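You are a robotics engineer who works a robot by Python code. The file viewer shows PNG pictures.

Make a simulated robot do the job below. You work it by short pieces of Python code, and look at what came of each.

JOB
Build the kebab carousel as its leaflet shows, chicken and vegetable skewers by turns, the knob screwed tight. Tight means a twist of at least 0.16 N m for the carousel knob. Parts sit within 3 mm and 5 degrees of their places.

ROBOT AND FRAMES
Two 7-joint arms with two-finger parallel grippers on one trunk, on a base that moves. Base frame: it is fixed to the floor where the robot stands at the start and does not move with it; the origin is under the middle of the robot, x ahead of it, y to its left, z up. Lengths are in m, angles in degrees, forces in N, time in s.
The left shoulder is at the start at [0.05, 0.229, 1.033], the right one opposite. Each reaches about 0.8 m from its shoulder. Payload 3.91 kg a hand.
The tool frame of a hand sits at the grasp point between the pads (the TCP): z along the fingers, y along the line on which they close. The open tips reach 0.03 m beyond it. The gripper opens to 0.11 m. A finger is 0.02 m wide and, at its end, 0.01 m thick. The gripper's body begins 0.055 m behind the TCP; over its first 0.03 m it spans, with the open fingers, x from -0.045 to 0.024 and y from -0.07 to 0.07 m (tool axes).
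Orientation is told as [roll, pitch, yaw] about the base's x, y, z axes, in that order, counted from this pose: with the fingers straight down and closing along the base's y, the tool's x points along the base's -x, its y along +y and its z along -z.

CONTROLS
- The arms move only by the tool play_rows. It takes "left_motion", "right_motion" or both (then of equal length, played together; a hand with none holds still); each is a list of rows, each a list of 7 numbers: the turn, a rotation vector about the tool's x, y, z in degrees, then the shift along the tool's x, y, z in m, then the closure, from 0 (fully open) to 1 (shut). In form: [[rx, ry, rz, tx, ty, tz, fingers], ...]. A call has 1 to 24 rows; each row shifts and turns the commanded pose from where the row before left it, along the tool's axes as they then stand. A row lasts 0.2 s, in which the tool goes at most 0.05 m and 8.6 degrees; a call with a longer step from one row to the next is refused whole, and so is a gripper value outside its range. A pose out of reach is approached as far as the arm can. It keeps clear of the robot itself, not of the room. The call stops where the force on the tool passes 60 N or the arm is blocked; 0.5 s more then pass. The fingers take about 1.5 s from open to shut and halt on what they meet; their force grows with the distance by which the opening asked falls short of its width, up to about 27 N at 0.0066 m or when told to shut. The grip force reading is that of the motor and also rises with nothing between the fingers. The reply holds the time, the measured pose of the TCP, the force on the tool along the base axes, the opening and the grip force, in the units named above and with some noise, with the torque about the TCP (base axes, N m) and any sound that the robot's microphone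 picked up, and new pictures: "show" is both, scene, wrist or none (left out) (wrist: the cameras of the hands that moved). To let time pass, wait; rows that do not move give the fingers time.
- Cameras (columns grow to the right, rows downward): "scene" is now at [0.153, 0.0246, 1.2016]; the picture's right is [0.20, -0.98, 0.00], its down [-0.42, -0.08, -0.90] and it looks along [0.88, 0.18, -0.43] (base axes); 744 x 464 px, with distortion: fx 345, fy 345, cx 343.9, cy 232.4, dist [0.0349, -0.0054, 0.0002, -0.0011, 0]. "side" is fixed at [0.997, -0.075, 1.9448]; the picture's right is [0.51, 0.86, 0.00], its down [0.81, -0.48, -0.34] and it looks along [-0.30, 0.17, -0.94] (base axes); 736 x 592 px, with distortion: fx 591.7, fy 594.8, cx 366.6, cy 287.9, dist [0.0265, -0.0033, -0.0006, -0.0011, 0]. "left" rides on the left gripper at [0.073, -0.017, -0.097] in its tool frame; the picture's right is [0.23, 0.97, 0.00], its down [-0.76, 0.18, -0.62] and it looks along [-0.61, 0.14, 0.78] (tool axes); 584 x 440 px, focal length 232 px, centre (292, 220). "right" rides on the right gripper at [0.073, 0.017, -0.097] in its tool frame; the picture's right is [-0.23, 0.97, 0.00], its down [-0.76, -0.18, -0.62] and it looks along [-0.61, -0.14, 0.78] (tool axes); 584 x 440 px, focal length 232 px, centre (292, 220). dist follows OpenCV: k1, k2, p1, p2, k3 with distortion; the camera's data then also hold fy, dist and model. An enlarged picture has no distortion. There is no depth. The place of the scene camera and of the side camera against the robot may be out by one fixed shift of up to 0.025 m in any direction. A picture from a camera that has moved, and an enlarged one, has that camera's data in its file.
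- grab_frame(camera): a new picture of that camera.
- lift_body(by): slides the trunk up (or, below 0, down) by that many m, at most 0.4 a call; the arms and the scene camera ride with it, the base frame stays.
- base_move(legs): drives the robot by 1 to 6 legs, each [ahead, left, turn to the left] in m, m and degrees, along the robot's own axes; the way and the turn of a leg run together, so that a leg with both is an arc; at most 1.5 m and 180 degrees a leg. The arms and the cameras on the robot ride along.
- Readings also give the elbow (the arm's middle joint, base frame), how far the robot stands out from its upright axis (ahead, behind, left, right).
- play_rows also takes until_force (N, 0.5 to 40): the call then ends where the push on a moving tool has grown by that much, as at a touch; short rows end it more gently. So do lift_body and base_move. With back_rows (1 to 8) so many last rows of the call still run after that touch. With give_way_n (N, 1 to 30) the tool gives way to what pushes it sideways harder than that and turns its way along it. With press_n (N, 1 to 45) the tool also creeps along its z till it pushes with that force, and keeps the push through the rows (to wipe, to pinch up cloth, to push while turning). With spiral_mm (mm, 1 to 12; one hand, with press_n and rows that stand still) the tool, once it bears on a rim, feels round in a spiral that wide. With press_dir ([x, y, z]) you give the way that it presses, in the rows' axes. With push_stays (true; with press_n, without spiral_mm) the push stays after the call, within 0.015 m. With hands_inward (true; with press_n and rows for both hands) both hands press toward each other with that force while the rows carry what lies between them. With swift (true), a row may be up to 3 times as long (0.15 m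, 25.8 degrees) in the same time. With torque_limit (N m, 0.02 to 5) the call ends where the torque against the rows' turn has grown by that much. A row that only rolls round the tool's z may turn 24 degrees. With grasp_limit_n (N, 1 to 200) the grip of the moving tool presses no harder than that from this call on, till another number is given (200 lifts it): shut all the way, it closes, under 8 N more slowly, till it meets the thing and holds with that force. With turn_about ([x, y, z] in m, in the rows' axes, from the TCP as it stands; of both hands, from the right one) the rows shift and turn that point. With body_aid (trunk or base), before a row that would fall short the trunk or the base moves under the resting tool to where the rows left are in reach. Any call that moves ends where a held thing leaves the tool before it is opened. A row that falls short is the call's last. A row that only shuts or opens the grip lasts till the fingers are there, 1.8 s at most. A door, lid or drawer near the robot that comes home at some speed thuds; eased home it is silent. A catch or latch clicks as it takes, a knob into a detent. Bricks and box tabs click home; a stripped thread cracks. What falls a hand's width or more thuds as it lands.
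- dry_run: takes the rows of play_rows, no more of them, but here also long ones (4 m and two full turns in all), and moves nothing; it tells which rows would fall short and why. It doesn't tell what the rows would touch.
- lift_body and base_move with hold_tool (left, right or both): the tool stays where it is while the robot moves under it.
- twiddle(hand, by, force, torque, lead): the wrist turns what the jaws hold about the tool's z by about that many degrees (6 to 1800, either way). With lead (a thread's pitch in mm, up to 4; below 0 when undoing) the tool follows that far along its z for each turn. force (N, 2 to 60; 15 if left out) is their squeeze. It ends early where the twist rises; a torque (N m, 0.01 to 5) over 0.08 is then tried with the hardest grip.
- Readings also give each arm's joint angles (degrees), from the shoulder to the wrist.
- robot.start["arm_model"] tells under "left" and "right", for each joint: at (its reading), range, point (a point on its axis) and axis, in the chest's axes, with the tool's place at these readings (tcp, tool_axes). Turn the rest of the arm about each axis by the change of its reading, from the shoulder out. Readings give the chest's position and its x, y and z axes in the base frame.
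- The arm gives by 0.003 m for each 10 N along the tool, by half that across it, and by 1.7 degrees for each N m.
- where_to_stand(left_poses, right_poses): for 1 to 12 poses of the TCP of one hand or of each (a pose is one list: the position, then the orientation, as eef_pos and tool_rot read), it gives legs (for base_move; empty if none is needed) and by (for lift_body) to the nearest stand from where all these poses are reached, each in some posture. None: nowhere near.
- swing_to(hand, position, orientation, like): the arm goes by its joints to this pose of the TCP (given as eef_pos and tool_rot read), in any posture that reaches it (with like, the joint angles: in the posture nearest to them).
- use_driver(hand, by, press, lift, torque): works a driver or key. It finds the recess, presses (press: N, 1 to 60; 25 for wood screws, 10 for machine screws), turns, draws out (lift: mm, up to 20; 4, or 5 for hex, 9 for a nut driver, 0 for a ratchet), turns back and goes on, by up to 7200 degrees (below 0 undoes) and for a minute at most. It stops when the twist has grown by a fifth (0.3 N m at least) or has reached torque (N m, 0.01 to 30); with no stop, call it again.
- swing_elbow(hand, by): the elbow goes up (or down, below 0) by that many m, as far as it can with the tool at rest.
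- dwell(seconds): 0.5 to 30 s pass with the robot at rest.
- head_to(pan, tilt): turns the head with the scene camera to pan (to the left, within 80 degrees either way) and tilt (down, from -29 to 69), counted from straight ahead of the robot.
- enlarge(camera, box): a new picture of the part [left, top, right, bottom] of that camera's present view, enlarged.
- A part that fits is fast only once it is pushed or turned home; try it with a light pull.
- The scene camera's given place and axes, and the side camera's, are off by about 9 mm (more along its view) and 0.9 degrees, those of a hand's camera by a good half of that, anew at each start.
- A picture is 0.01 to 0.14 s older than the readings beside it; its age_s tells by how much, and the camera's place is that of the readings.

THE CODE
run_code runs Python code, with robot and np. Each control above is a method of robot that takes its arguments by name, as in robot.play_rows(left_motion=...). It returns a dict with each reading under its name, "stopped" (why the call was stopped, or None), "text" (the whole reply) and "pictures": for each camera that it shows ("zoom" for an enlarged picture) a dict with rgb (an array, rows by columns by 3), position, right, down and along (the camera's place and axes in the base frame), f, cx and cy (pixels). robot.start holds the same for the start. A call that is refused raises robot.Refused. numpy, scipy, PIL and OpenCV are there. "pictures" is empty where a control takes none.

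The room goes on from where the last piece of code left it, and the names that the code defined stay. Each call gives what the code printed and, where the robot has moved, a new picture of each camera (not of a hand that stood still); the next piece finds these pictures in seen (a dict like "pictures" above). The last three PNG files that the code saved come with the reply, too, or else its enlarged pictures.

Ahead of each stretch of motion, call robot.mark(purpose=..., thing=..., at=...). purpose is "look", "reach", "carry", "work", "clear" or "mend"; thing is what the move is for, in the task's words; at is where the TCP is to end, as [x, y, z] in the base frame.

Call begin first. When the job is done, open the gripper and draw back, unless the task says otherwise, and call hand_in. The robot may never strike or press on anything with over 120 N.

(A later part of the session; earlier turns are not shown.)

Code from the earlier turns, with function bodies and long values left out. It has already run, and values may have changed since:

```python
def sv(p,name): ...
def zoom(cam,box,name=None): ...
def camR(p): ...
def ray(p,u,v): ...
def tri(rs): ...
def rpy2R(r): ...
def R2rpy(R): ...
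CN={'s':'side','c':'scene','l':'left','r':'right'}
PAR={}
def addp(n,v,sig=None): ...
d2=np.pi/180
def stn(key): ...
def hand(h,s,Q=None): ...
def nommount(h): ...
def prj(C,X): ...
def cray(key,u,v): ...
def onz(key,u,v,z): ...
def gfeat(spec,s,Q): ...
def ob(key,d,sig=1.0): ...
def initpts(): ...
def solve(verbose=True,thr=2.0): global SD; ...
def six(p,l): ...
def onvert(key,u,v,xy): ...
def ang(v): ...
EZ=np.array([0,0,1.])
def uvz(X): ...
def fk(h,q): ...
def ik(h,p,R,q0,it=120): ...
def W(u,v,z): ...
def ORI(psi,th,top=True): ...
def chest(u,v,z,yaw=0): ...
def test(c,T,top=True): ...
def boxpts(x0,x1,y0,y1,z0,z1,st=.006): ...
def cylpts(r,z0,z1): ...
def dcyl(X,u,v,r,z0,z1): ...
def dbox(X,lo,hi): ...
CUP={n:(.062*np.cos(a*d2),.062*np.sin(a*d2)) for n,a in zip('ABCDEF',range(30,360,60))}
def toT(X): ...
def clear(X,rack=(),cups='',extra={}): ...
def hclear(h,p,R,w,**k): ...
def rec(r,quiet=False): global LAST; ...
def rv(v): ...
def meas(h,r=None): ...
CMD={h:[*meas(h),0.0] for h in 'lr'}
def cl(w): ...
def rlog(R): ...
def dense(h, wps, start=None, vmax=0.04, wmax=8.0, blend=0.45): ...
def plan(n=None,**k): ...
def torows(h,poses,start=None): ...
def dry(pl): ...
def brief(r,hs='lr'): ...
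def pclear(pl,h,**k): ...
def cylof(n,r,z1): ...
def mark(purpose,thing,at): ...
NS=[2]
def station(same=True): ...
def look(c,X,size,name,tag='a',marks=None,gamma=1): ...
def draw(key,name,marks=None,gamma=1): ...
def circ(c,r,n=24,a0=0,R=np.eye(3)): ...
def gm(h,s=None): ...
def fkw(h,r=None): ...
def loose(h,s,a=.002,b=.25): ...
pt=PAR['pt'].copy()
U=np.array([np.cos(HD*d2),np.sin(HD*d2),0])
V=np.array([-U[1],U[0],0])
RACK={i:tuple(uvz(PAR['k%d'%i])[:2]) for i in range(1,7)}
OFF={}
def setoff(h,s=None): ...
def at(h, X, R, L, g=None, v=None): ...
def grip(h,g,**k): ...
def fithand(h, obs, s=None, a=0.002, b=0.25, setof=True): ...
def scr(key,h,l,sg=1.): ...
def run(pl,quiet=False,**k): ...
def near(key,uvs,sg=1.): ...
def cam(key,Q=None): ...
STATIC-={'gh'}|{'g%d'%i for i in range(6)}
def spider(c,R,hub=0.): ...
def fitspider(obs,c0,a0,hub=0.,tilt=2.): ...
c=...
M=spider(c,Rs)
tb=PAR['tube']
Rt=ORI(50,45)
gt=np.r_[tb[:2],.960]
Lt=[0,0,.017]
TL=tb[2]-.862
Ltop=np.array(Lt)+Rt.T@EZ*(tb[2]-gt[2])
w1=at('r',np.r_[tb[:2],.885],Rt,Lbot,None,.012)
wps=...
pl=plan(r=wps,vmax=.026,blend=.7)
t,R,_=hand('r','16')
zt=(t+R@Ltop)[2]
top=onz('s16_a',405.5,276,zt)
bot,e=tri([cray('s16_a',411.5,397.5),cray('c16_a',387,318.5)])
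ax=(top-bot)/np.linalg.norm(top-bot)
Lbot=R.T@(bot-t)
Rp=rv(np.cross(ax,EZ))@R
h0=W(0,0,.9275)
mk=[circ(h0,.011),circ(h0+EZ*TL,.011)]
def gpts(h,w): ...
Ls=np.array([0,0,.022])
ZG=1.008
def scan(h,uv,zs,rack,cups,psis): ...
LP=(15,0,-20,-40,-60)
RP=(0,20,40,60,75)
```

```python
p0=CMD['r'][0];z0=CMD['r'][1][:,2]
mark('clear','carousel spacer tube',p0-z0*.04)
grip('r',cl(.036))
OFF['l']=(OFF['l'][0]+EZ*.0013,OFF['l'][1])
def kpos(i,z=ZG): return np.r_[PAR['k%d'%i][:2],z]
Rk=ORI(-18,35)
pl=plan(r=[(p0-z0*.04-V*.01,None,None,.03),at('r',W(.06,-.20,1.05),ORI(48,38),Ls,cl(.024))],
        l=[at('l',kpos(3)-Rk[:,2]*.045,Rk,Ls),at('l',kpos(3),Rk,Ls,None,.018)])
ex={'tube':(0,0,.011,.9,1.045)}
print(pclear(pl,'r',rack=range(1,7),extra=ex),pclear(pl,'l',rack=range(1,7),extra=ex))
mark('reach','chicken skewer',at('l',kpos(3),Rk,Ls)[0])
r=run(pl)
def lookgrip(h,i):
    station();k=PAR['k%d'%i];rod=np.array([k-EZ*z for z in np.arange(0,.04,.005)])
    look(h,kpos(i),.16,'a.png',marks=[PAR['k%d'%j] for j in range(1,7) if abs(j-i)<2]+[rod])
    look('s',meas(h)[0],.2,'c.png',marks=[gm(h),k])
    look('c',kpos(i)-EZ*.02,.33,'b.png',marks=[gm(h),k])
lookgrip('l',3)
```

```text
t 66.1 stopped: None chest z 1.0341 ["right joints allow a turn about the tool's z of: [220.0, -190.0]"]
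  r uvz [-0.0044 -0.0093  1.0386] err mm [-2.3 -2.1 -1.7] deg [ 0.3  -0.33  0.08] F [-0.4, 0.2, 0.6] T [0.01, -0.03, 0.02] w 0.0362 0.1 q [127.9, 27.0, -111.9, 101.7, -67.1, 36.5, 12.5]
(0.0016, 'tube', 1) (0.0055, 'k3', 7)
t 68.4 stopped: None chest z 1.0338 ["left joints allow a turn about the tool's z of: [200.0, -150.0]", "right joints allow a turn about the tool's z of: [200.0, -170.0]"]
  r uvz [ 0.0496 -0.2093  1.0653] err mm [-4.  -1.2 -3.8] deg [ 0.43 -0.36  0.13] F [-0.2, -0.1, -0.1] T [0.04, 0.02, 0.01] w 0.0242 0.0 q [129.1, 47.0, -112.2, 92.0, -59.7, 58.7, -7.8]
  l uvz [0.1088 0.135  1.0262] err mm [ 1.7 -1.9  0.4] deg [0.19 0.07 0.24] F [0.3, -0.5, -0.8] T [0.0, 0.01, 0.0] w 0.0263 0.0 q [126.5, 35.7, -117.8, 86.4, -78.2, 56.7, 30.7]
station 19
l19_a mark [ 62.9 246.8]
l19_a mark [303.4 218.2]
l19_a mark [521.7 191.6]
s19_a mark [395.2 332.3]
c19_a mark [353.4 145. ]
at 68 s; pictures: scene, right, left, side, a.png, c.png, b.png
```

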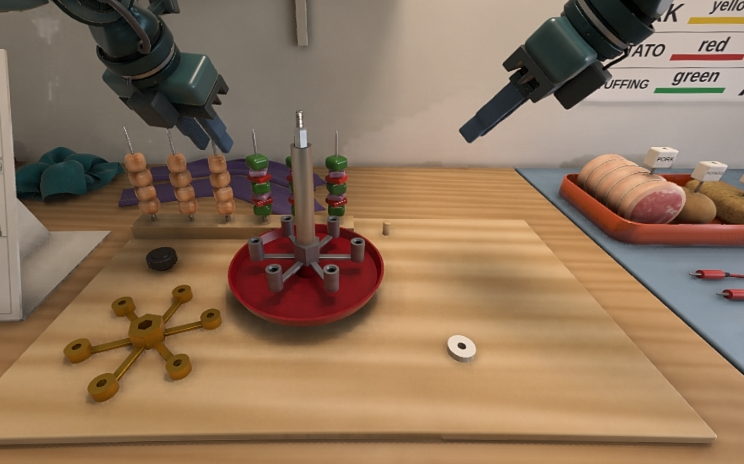

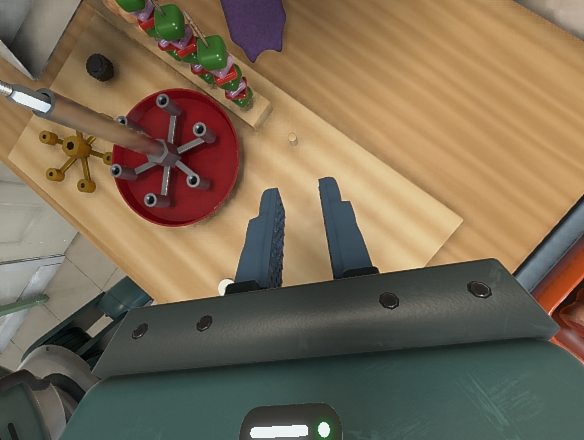

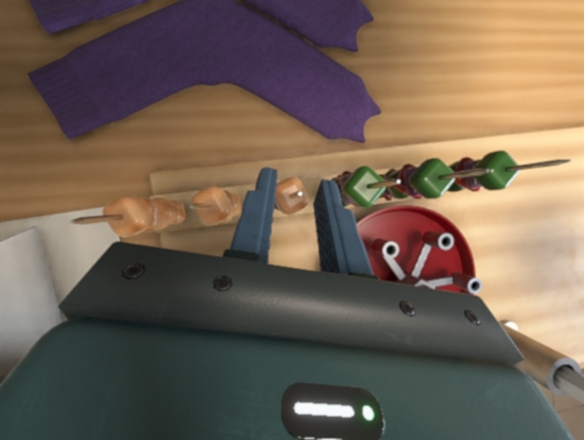

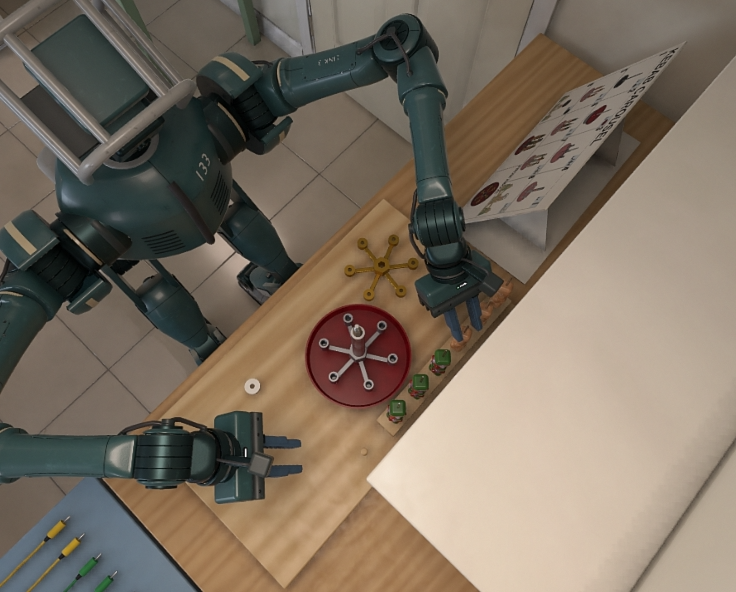

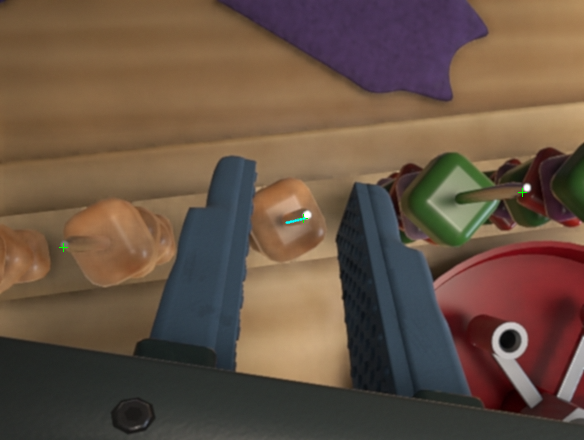

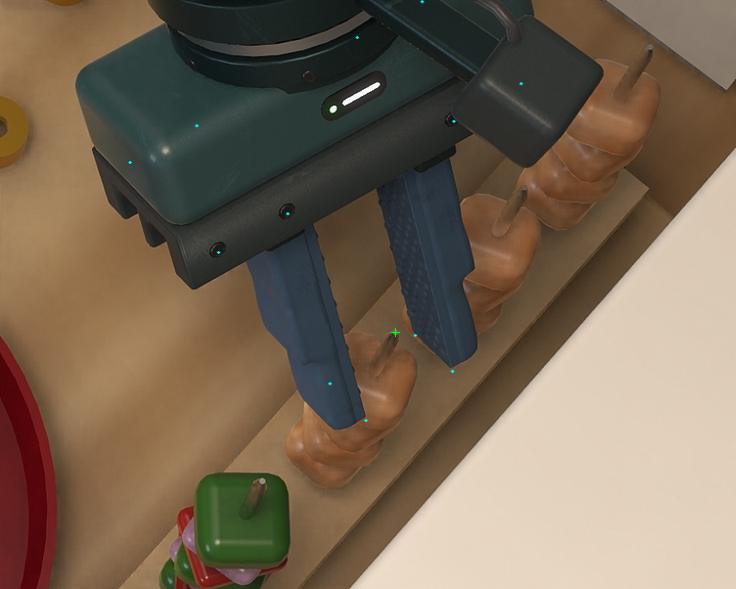

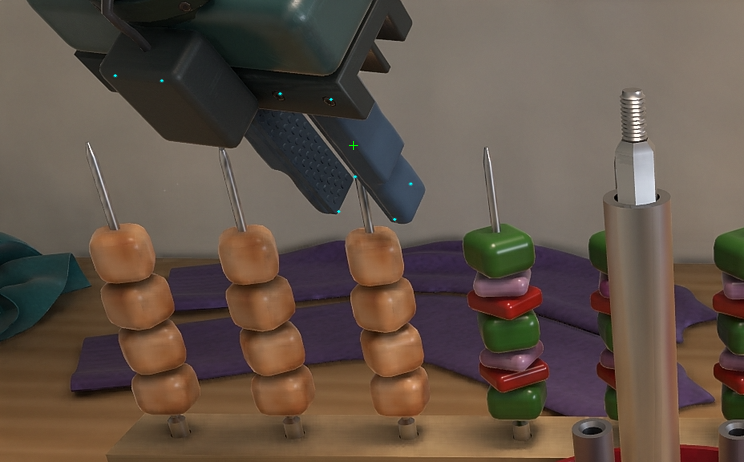

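```python
def bscr(key,h,l,sg=1.): return [(key,(h,'scr',-1,i),uv,sg) for i,uv in zip((-2,-1,1,2),l) if uv is not None]
fithand('l',scr('s19_a','l',[None,None,(287,210.5),(217.5,249.5)])+bscr('c19_a','l',[None,None,(278.5,95.5),(329,101)])+near('l19_a',[(307,215),(526,188),(65,244.5),(509,340.5)]))
INR=[1,2,3,4,5,6];INC=''
SKL=PAR['k3'][2]-.862
def sclear(pl,h,Ltip,ax):
    # clearance of the carried skewer's food and stem
    o=[]
    for j,(p,R,g) in enumerate(pl[h]):
        tip=p+OFF[h][0]+R@Ltip;X=np.concatenate([circ(tip-EZ*z,.019,16) for z in np.linspace(.037,.13,8)]+[circ(tip-EZ*z,.004,8) for z in (.14,.15,SKL)])
        e={'tube':(0,0,.011,.9,1.045),'dish':(0,0,.096,.86,.894),'hub':(0,0,.017,.9,.928)};e.update({'cup'+n:(*CUP[n],.0082,.9,.9275) for n in CUP})
        if tip[2]>1.045:o.append(clear(X,rack=INR,cups=INC,extra=e)+(j,))
    return sorted(o)[:1],[a for a in sorted(o) if not a[1].startswith('cup')][:1]
def take(h,i,cup,via,dpsi=0,go=True):
    global Ltip,Rsk,CUPN
    t,R,_=hand(h,str(NS[0]));k=PAR['k%d'%i];Ltip=R.T@(k-t);print('tip in tool',Ltip)
    dy=Ltip[1];Ltip[1]=0
    if i in INR: INR.remove(i)
    STATIC.discard('k%d'%i);CUPN=cup
    Rsk=rv(EZ*dpsi*d2)@R;cp=PAR['cup'+cup];zt=.9275+.005+SKL
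    wps=[at(h,k+EZ*.032,R,Ltip,1.,.013)]+[at(h,W(u,v,zt+.008),rv(EZ*dpsi*d2*(j+1)/(len(via)+1))@R,Ltip,1.) for j,(u,v) in enumerate(via)]+[at(h,np.r_[cp[:2],zt+.008],Rsk,Ltip,1.),at(h,np.r_[cp[:2],zt],Rsk,Ltip,1.,.008)]
    old=list(CMD[h]);sh=R[:,1]*dy*(abs(dy)>.001);CMD[h]=[old[0]+sh,old[1],1.]
    pl=plan(vmax=.024,blend=.7,**{h:wps});new=CMD[h];CMD[h]=old
    a=pclear(pl,h,rack=INR,cups=INC,extra={'tube':(0,0,.011,.9,1.045)});b=sclear(pl,h,Ltip,None);print(len(pl[h]),'rows; hand',a,'skewer',b)
    assert a[0]>.007 and b[1][0][0]>.008 and b[0][0][0]>.003
    if not go: return
    run({h:[tuple(new)]})
    assert LAST[CN[h]+'_grip_width']>.0008
    mark('carry','chicken skewer' if i<4 else 'vegetable skewer',at(h,np.r_[cp[:2],1.068],Rsk,Ltip)[0])
    run(pl);lookhover(h)
def lookhover(h):
    station();cp=PAR['cup'+CUPN];t,R=meas(h);tip=t+R@Ltip;h0=np.r_[cp[:2],tip[2]]
    look(h,tip-EZ*.03,.2,'a.png',marks=[h0,np.array([PAR['cup'+n] for n in 'ABCDEF'])])
    look('s',t-EZ*.02,.2,'c.png',marks=[gm(h),h0,cp])
    look('c',cp+EZ*.012,.12,'b.png',marks=[cp,circ(cp,.0082,12)])
take('l',3,'E',[(.072,.115),(.056,.04),(.048,-.035)],dpsi=0)
```

```text
k3 k4 k2 cupA fit [-0.7919  0.4886 -0.6794] [ 0.0282  0.0828 -0.0261] res [-0.1  0.5  0.3 -0.  -0.9  0.  -0.7  0.1 -0.6  0.1 -0.2  0.5 -0.3 -0.6  0.4  0.5]
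OFF l [ 0.8683 -1.3746 -0.2514] [0.2228 0.156  0.2096]
tip in tool [ 0.0102 -0.0005  0.0064]
19 rows; hand (0.0242, 'k2', 0) skewer ([(0.005, 'cupE', 18)], [(0.0141, 'k4', 4)])
t 69.1 stopped: None chest z 1.0338 ["left joints allow a turn about the tool's z of: [200.0, -150.0]"]
  l uvz [0.1088 0.1349 1.0262] err mm [ 1.7 -2.   0.4] deg [0.19 0.07 0.24] F [0.4, -0.2, -0.6] T [0.0, 0.01, -0.01] w 0.0031 27.0 q [126.5, 35.7, -117.8, 86.4, -78.2, 56.7, 30.7]
t 73.0 stopped: None chest z 1.0338 ["left joints allow a turn about the tool's z of: [230.0, -140.0]"]
  l uvz [-0.0111 -0.0579  1.0961] err mm [ 1.1 -0.3 -0.2] deg [0.11 0.07 0.18] F [-0.4, 0.3, -0.5] T [0.0, 0.0, -0.02] w 0.0031 26.7 q [139.1, 13.7, -109.3, 92.4, -72.4, 64.8, 58.5]
station 20
l20_a mark [310.8 219.7]
s20_a mark [384.8 317.4]
s20_a mark [419.3 445.1]
c20_a mark [372.4 282.2]
at 73 s; pictures: scene, left, side, a.png, c.png, b.png
```

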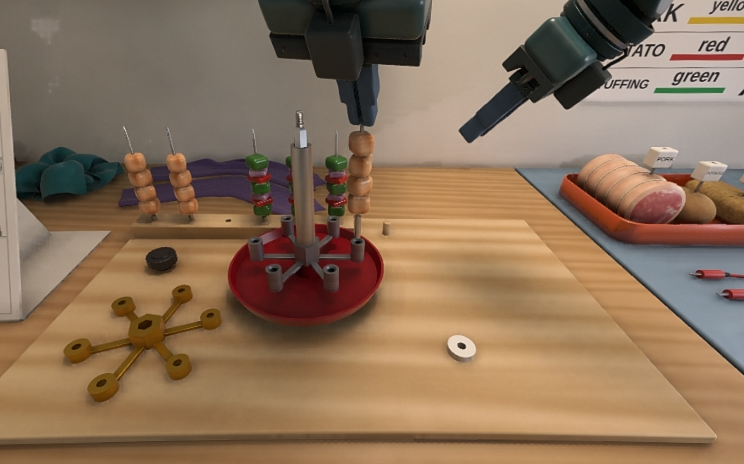

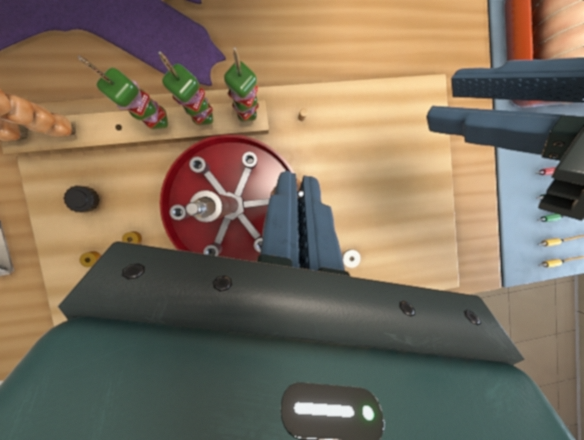

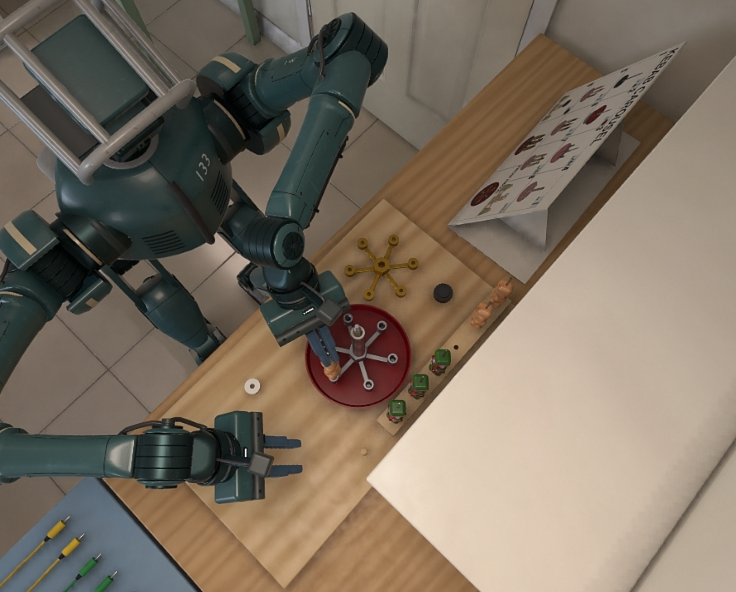

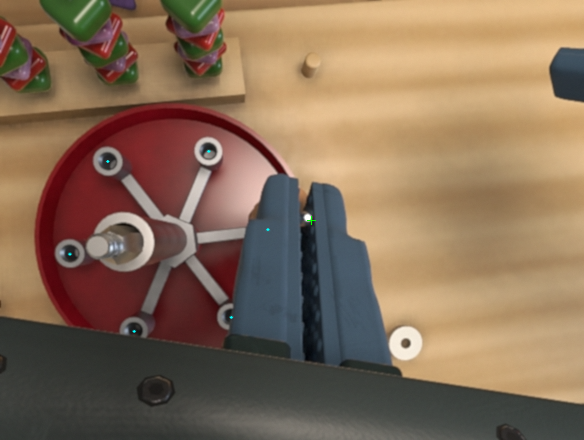

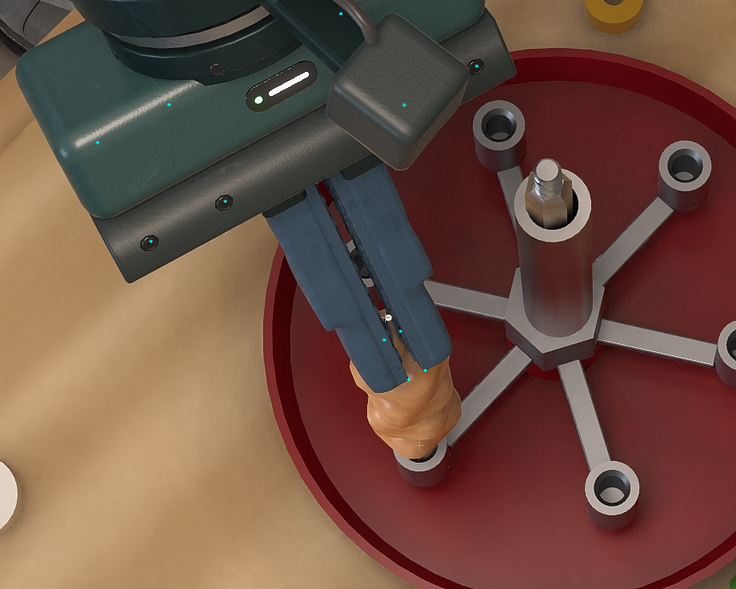

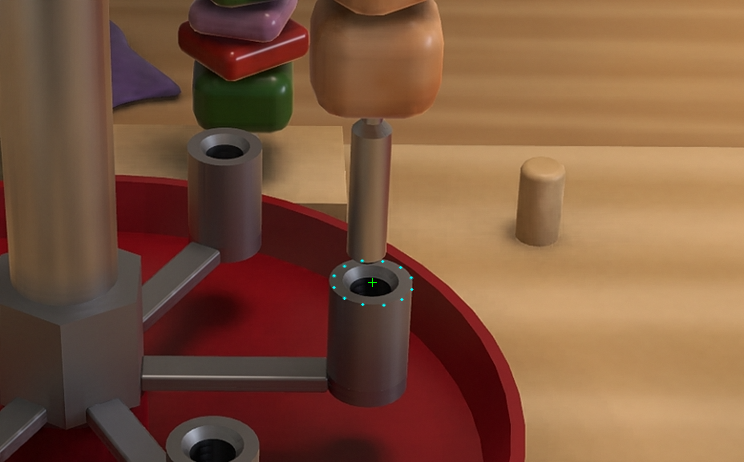

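```python
cp=PAR['cupE']
look('r',cp+EZ*.01+V*.03,.17,'a.png',tag='b',marks=[np.array([PAR['cup'+n] for n in 'ABCDEF'])])
look('c',cp+EZ*.085,.33,'b.png',tag='b',marks=[np.array([cp+EZ*z for z in np.arange(0,.17,.01)]),gm('l')])
look('s',meas('r')[0],.2,'c.png',tag='b',marks=[gm('r')])
```

```text
at 73 s; pictures: a.png, b.png, c.png
```

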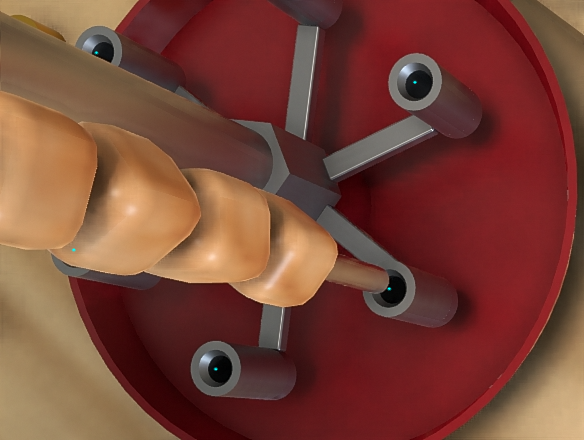

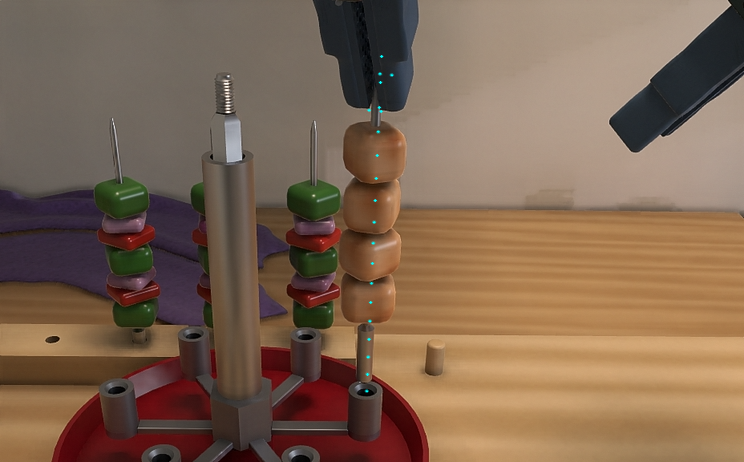

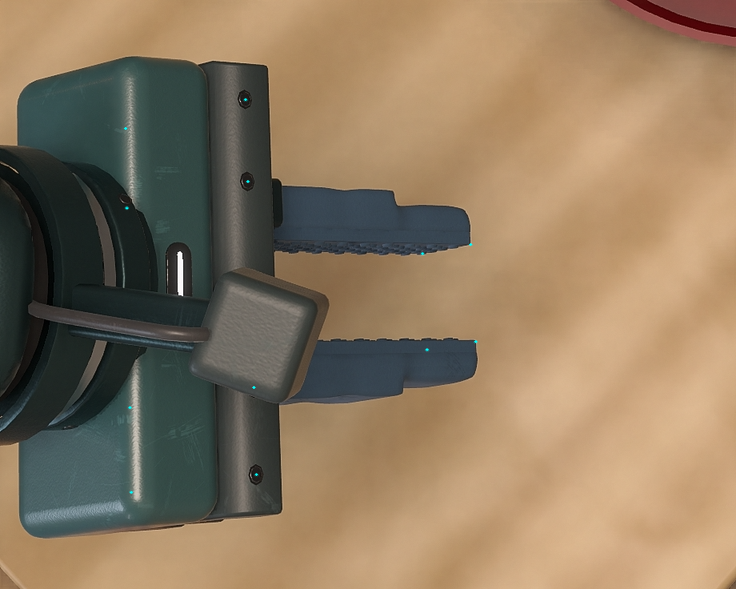

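```python
def relray(key,uv,cupuv,cp):
    d=prj(cam(key),cp)-np.array(cupuv);return cray(key,*(np.array(uv)+d))
def insert(h,bot,force=3.):
    cp=PAR['cup'+CUPN];d=cp-bot;print('stem offset uv mm',np.round(np.array([-d@U,-d@V,-d[2]])*1e3,1));assert np.linalg.norm(d[:2])<.005 and -.012<d[2]<0
    p=CMD[h][0]+d
    r=run(plan(blend=0,**{h:[(p+EZ*.002,None,None,.005),(p-EZ*.028,None,None,.005)]}),until_force=force)
    print('depth mm',round((zh-meas(h)[0][2]+d[2])*1e3,1))
    station();look('c',cp+EZ*.065,.33,'b.png',marks=[cp+EZ*.07,cp+EZ*.11])
bot,e=tri([relray('c20_a',(366.5,252),(371.5,282),cp),relray('r20_b',(378.5,280.5),(389.5,289),cp)]);print(uvz(bot),e)
fithand('l',scr('s20_a','l',[(476.5,67),None,(224.5,202.5),(149.5,243)])+near('l20_a',[(208,152),(108,161),(69.5,253),(405.5,343)]))
t,R,_=hand('l','20');print(uvz(t+R@Ltip),uvz(cp))
zh=meas('l')[0][2];insert('l',bot)
```

```text
[ 0.0012 -0.0616  0.9332] [np.float64(0.00026531812907628694), np.float64(0.0002653181290762366)]
cupF cupA cupB wash fit [ 0.4904 -0.2592  0.7901] [0.0625 0.0942 0.0575] res [-0.5 -0.   0.   0.1  0.4 -0.2  0.2 -0.8 -0.4  0.3  0.2  0.6 -0.2  0.1]
OFF l [ 1.6309 -0.5442  0.6158] [0.1754 0.1691 0.2355]
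[ 0.0008 -0.062   1.0975] [-0.0002 -0.0626  0.927 ]
stem offset uv mm [1.4 1.  6.2]
t 75.0 stopped: stopped in row 7 (left hand): the force on the tool changed by as much as was asked; the commanded pose now lies on the row's line, as far along as the tool got chest z 1.0364 ["left joints allow a turn about the tool's z of: [230.0, -140.0]", "stopped in row 7 (left hand): the force on the tool changed by as much as was asked; the commanded pose now lies on the row's line, as far along as the tool got"]
  l uvz [-0.0118 -0.0608  1.0675] err mm [ 2.3 -2.   5.5] deg [0.19 0.07 0.24] F [0.6, 0.1, 0.2] T [-0.03, -0.06, 0.01] w 0.0031 26.9 q [138.3, 13.4, -111.8, 96.3, -75.1, 61.1, 62.3]
depth mm 22.4
station 21
c21_a mark [374.1 222.1]
c21_a mark [378.  135.1]
at 75 s; pictures: scene, left, side, b.png
```

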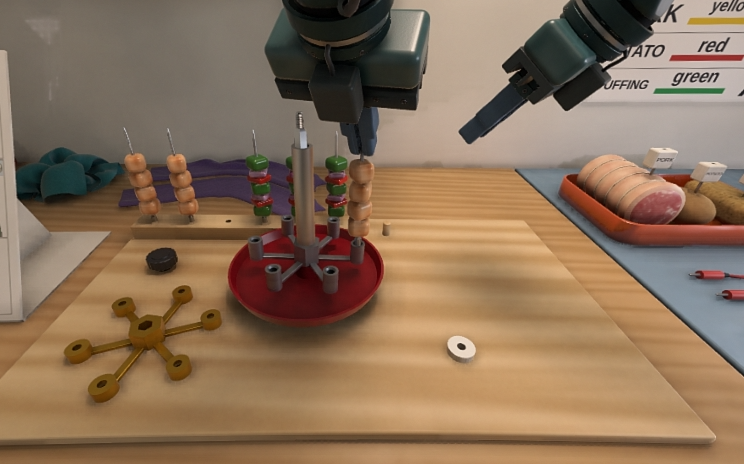

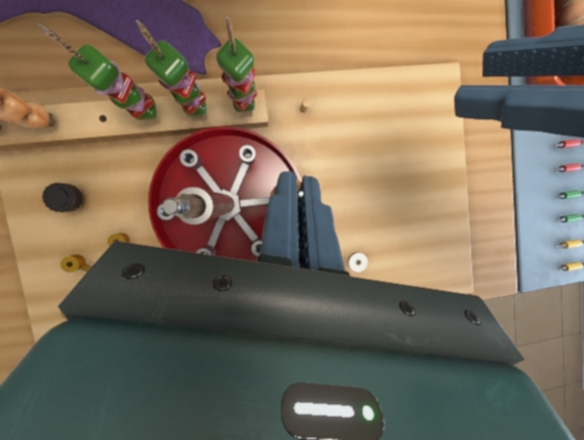

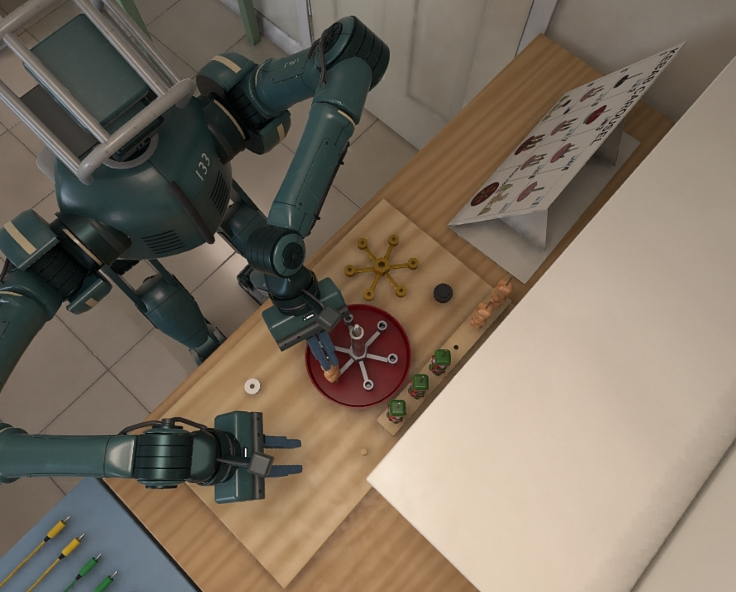

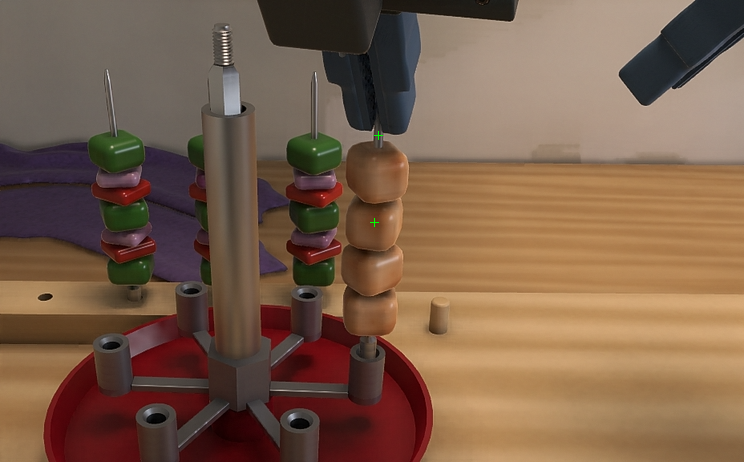

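```python
def leave(h,thing):
    global INC
    p0=CMD[h][0].copy();mark('clear',thing,p0+EZ*.05);grip(h,cl(.022))
    if CUPN not in INC: INC+=CUPN
def nextplan(h,i,Rk,via,up=.055):
    p0=CMD[h][0];g=CMD[h][2];CMD[h][2]=cl(.022)
    pl=plan(blend=.55,vmax=.036,**{h:[(p0+EZ*up,None,None,.025)]+via+[at(h,kpos(i)-Rk[:,2]*.04+EZ*.012,Rk,Ls,cl(.024)),at(h,kpos(i),Rk,Ls,None,.018)]});CMD[h][2]=g
    a=[hclear(h,p+OFF[h][0],R,.11*(1-g),rack=INR,cups=INC+CUPN,extra={'tube':(0,0,.011,.9,1.045)}) for p,R,g in pl[h]];print(a);assert min(a)[0]>.004
    return pl
Rk=ORI(-12,35)
pl=nextplan('l',2,Rk,[at('l',W(.025,.01,1.112),ORI(-16,35),Ls)])
leave('l','chicken skewer')
mark('reach','chicken skewer',at('l',kpos(2),Rk,Ls)[0])
r=run(pl);lookgrip('l',2)
```

```text
[(0.0065, 'E'), (0.0065, 'E'), (0.011, 'E'), (0.0237, 'E'), (0.0193, 'post'), (0.0201, 'post'), (0.0321, 'post'), (0.0559, 'post'), (0.0706, 'k4'), (0.0558, 'k2'), (0.033, 'k2'), (0.0212, 'k2'), (0.0107, 'k2'), (0.0099, 'k2'), (0.0067, 'k2'), (0.0057, 'k2')]
t 75.6 stopped: None chest z 1.0364 ["left joints allow a turn about the tool's z of: [230.0, -140.0]"]
  l uvz [-0.0118 -0.061   1.0673] err mm [ 1.7 -0.6  0.4] deg [0.19 0.07 0.14] F [0.7, -0.3, -0.2] T [-0.03, 0.01, -0.03] w 0.0219 0.1 q [138.3, 13.4, -111.8, 96.3, -75.1, 61.1, 62.3]
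t 79.2 stopped: None chest z 1.0364 ["left joints allow a turn about the tool's z of: [200.0, -150.0]"]
  l uvz [0.1077 0.1927 1.0269] err mm [1.1 1.1 1.5] deg [-0.18  0.44 -0.09] F [0.3, 0.5, -0.5] T [0.0, -0.01, 0.03] w 0.0245 0.0 q [127.6, 42.2, -119.0, 87.5, -79.8, 58.7, 30.7]
station 22
l22_a mark [ 64.2 224.1]
l22_a mark [304.8 218.6]
l22_a mark [521.5 214. ]
s22_a mark [398.3 339.2]
c22_a mark [346.6 146. ]
at 79 s; pictures: scene, left, side, a.png, c.png, b.png
```

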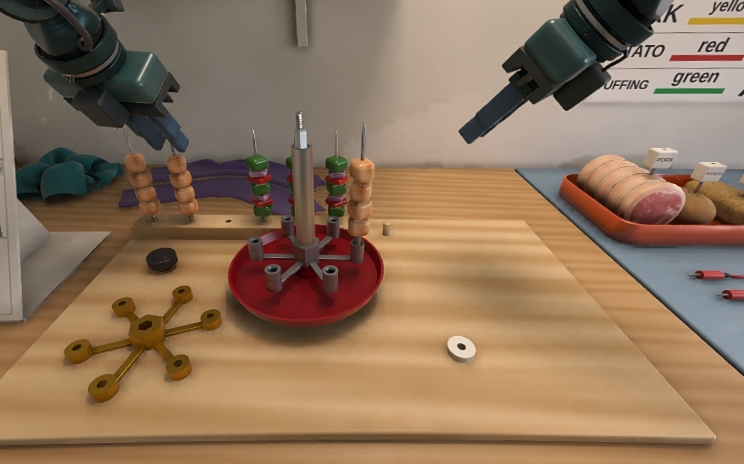

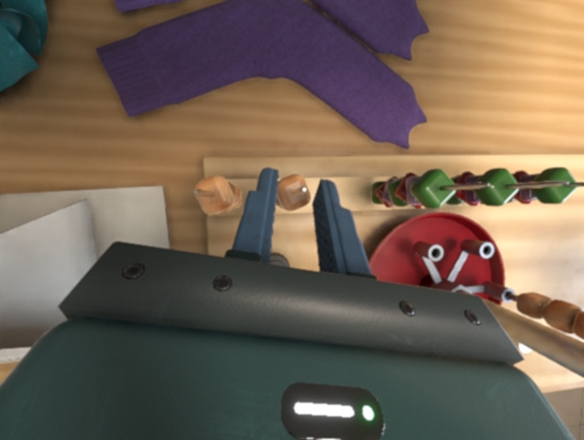

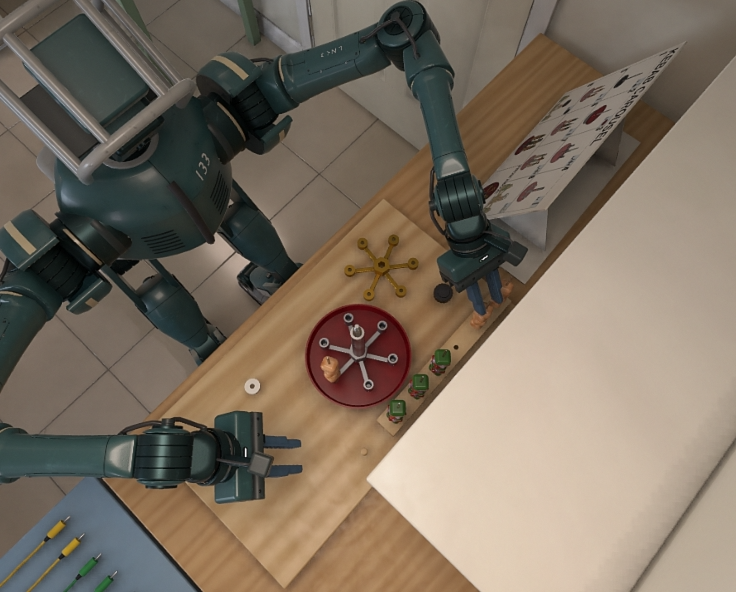

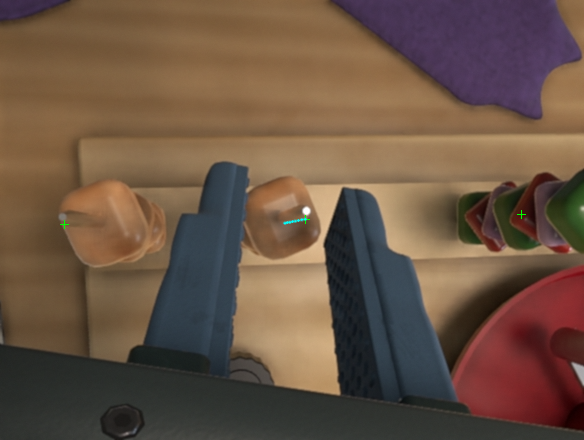

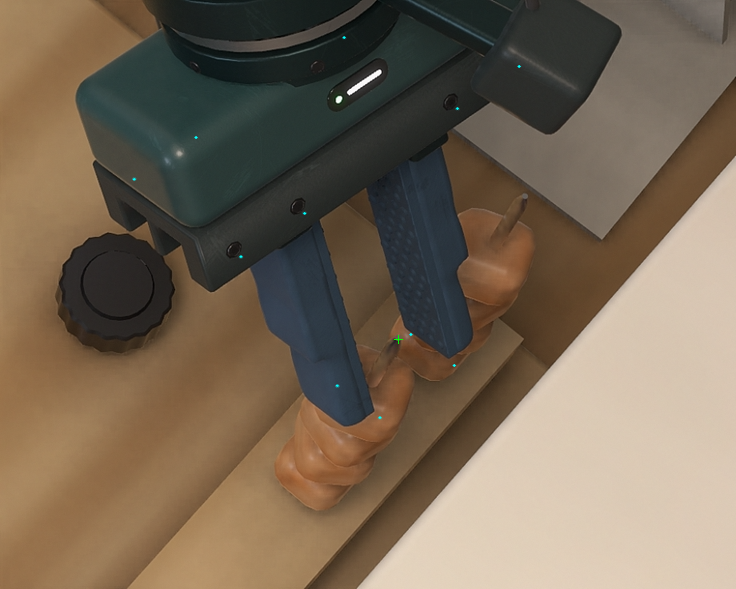

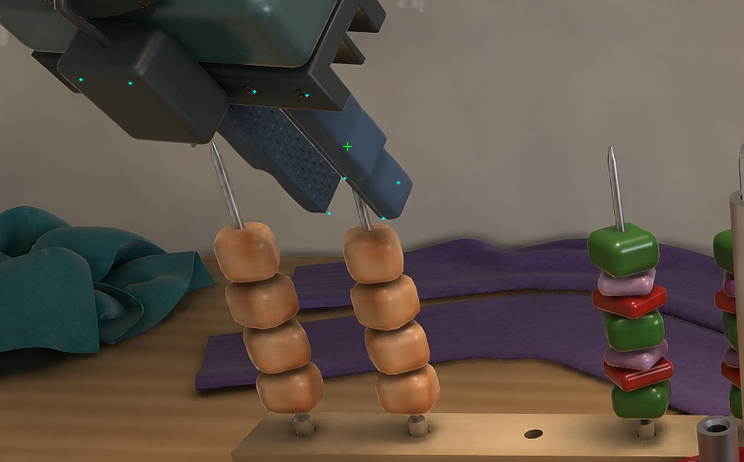

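```python
fithand('l',scr('s22_a','l',[None,(450.5,102.5),(298,206.5),(234.5,250)])+bscr('c22_a','l',[None,None,(250,89.5),(302.5,93.5)])+near('l22_a',[(306,211),(62.5,217)]))
take('l',2,'A',[(.07,.15),(.055,.07)],dpsi=-20)
cp=PAR['cupA'];look('r',cp+EZ*.01,.15,'d.png',tag='b',marks=[np.array([PAR['cup'+n] for n in 'ABCDEF'])])
```

```text
k2 k1 fit [-1.8475 -0.6212  0.7636] [-0.0069 -0.033  -0.1521] res [ 1.2 -0.   0.5  0.1  0.1 -0.   0.2  0.9  0.5  0.6 -2.4 -0.4  1.7 -0.8]
OFF l [-0.6992  0.5111  2.2581] [-0.1818  0.4083 -0.2469]
tip in tool [0.0113 0.0011 0.0097]
16 rows; hand (0.025, 'k1', 0) skewer ([(0.0051, 'cupA', 15)], [(0.018, 'k1', 3)])
t 80.0 stopped: None chest z 1.0364 ["left joints allow a turn about the tool's z of: [200.0, -150.0]"]
  l uvz [0.106  0.1911 1.0271] err mm [-0.   0.2  1.7] deg [-0.18  0.44 -0.19] F [-1.0, 0.2, 0.7] T [-0.01, -0.05, -0.01] w 0.0027 26.7 q [127.7, 42.2, -119.0, 87.8, -79.9, 58.7, 31.1]
t 83.5 stopped: None chest z 1.0361 ["left joints allow a turn about the tool's z of: [200.0, -170.0]"]
  l uvz [0.0429 0.0373 1.0968] err mm [1.3 0.1 0.9] deg [0.05 0.28 0.28] F [0.1, 0.6, -2.0] T [0.0, 0.0, 0.03] w 0.0029 27.0 q [132.3, 29.7, -109.0, 89.6, -68.7, 62.8, 26.3]
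station 23
l23_a mark [306.5 224.4]
s23_a mark [386.2 322.7]
s23_a mark [360.5 467.8]
c23_a mark [376.3 279.9]
at 84 s; pictures: scene, left, side, c.png, b.png, d.png
```

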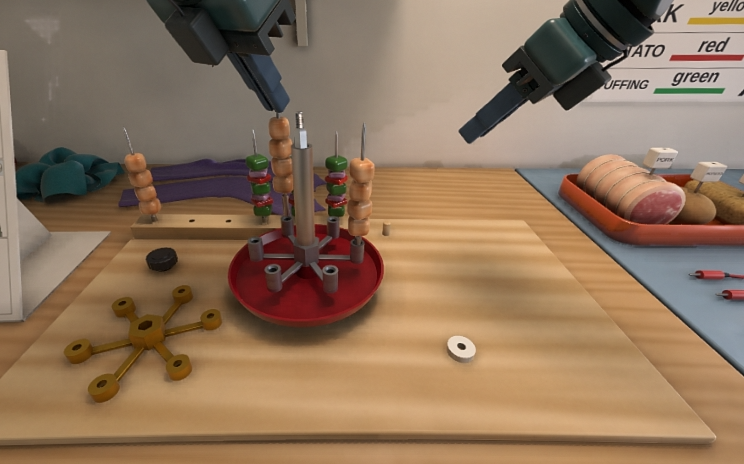

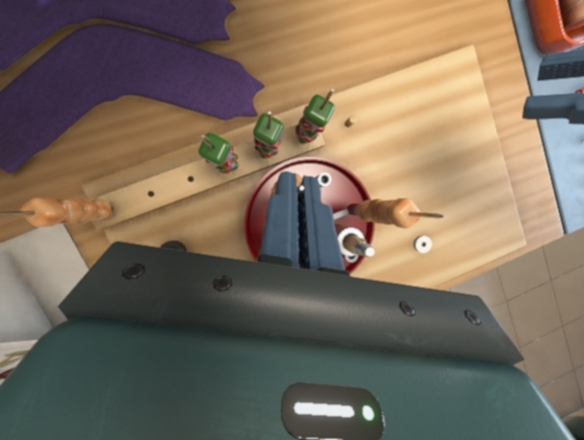

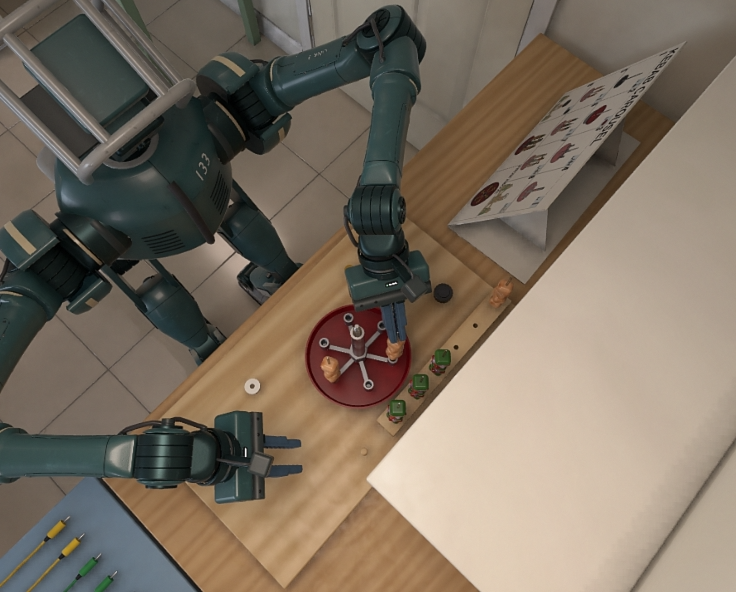

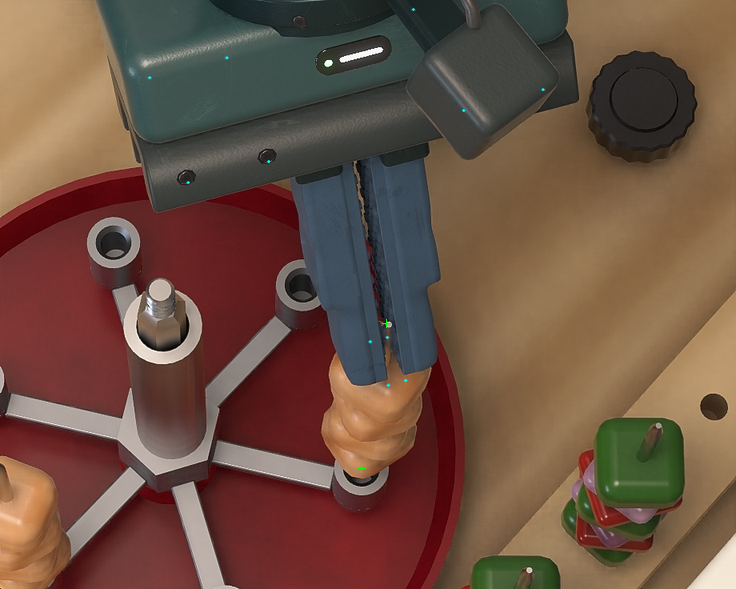

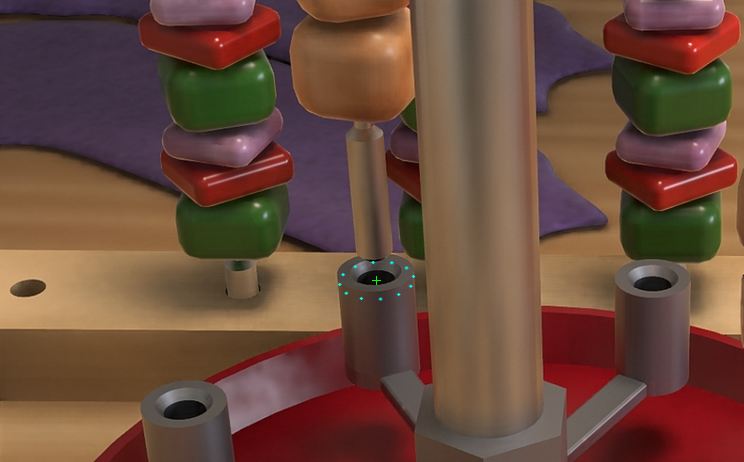

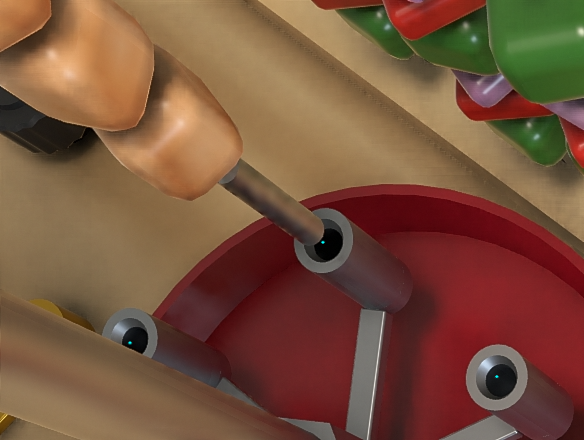

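```python
bot,e=tri([relray('c23_a',(374,250),(375,273),cp),relray('r23_b',(311.5,231.5),(324,240.5),cp)]);print(uvz(bot),e)
zh=meas('l')[0][2];insert('l',bot)
dep=zh-meas('l')[0][2]+cp[2]-bot[2]
assert dep>.018
Rk=ORI(2,35)
OFF['l']=(np.array([.0003,0,.0012]),OFF['l'][1]);CMD['l'][0]=meas('l')[0]-OFF['l'][0]
pl=nextplan('l',1,Rk,[at('l',W(.06,.12,1.10),ORI(-12,35),Ls)],up=.045)
leave('l','chicken skewer')
mark('reach','chicken skewer',at('l',kpos(1),Rk,Ls)[0])
r=run(pl);lookgrip('l',1)
```

```text
[0.0537 0.0299 0.9329] [np.float64(0.0003338743616746269), np.float64(0.0003338743616747028)]
stem offset uv mm [ 0.1 -0.4  5.6]
t 85.5 stopped: stopped in row 7 (left hand): the force on the tool changed by as much as was asked; the commanded pose now lies on the row's line, as far along as the tool got chest z 1.0361 ["left joints allow a turn about the tool's z of: [200.0, -160.0]", "stopped in row 7 (left hand): the force on the tool changed by as much as was asked; the commanded pose now lies on the row's line, as far along as the tool got"]
  l uvz [0.0419 0.0385 1.0696] err mm [0.2 0.5 7.3] deg [0.02 0.18 0.38] F [0.2, 0.4, 1.0] T [0.05, -0.06, -0.01] w 0.0029 27.3 q [130.6, 30.9, -110.3, 93.3, -71.7, 59.7, 28.8]
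depth mm 21.6
station 24
c24_a mark [369.7 220.7]
c24_a mark [361.9 131. ]
[(0.009, 'A'), (0.009, 'A'), (0.011, 'A'), (0.0208, 'A'), (0.0423, 'A'), (0.0713, 'A'), (0.0687, 'shelf'), (0.0605, 'k1'), (0.0364, 'k1'), (0.0217, 'k1'), (0.0107, 'k1'), (0.0099, 'k1'), (0.0068, 'k1'), (0.0058, 'k1')]
t 86.3 stopped: None chest z 1.0361 ["left joints allow a turn about the tool's z of: [200.0, -160.0]"]
  l uvz [0.0419 0.0385 1.0695] err mm [0.3 0.  1.1] deg [0.05 0.28 0.38] F [0.0, 0.5, 0.3] T [-0.02, 0.02, 0.0] w 0.0218 0.0 q [130.6, 30.9, -110.3, 93.3, -71.7, 59.7, 28.8]
t 89.6 stopped: None chest z 1.0362 ["left joints allow a turn about the tool's z of: [210.0, -130.0]"]
  l uvz [0.1071 0.2457 1.0259] err mm [-0.7  2.   1.1] deg [ 0.11  0.3  -0.07] F [0.8, -0.8, -0.2] T [-0.03, 0.02, 0.0] w 0.0249 0.0 q [131.1, 43.9, -124.4, 87.9, -85.2, 61.2, 43.5]
station 25
l25_a mark [304.4 218.3]
l25_a mark [514.4 268.5]
s25_a mark [405.5 329.6]
c25_a mark [340.6 146.4]
at 90 s; pictures: scene, left, side, a.png, c.png, b.png
```

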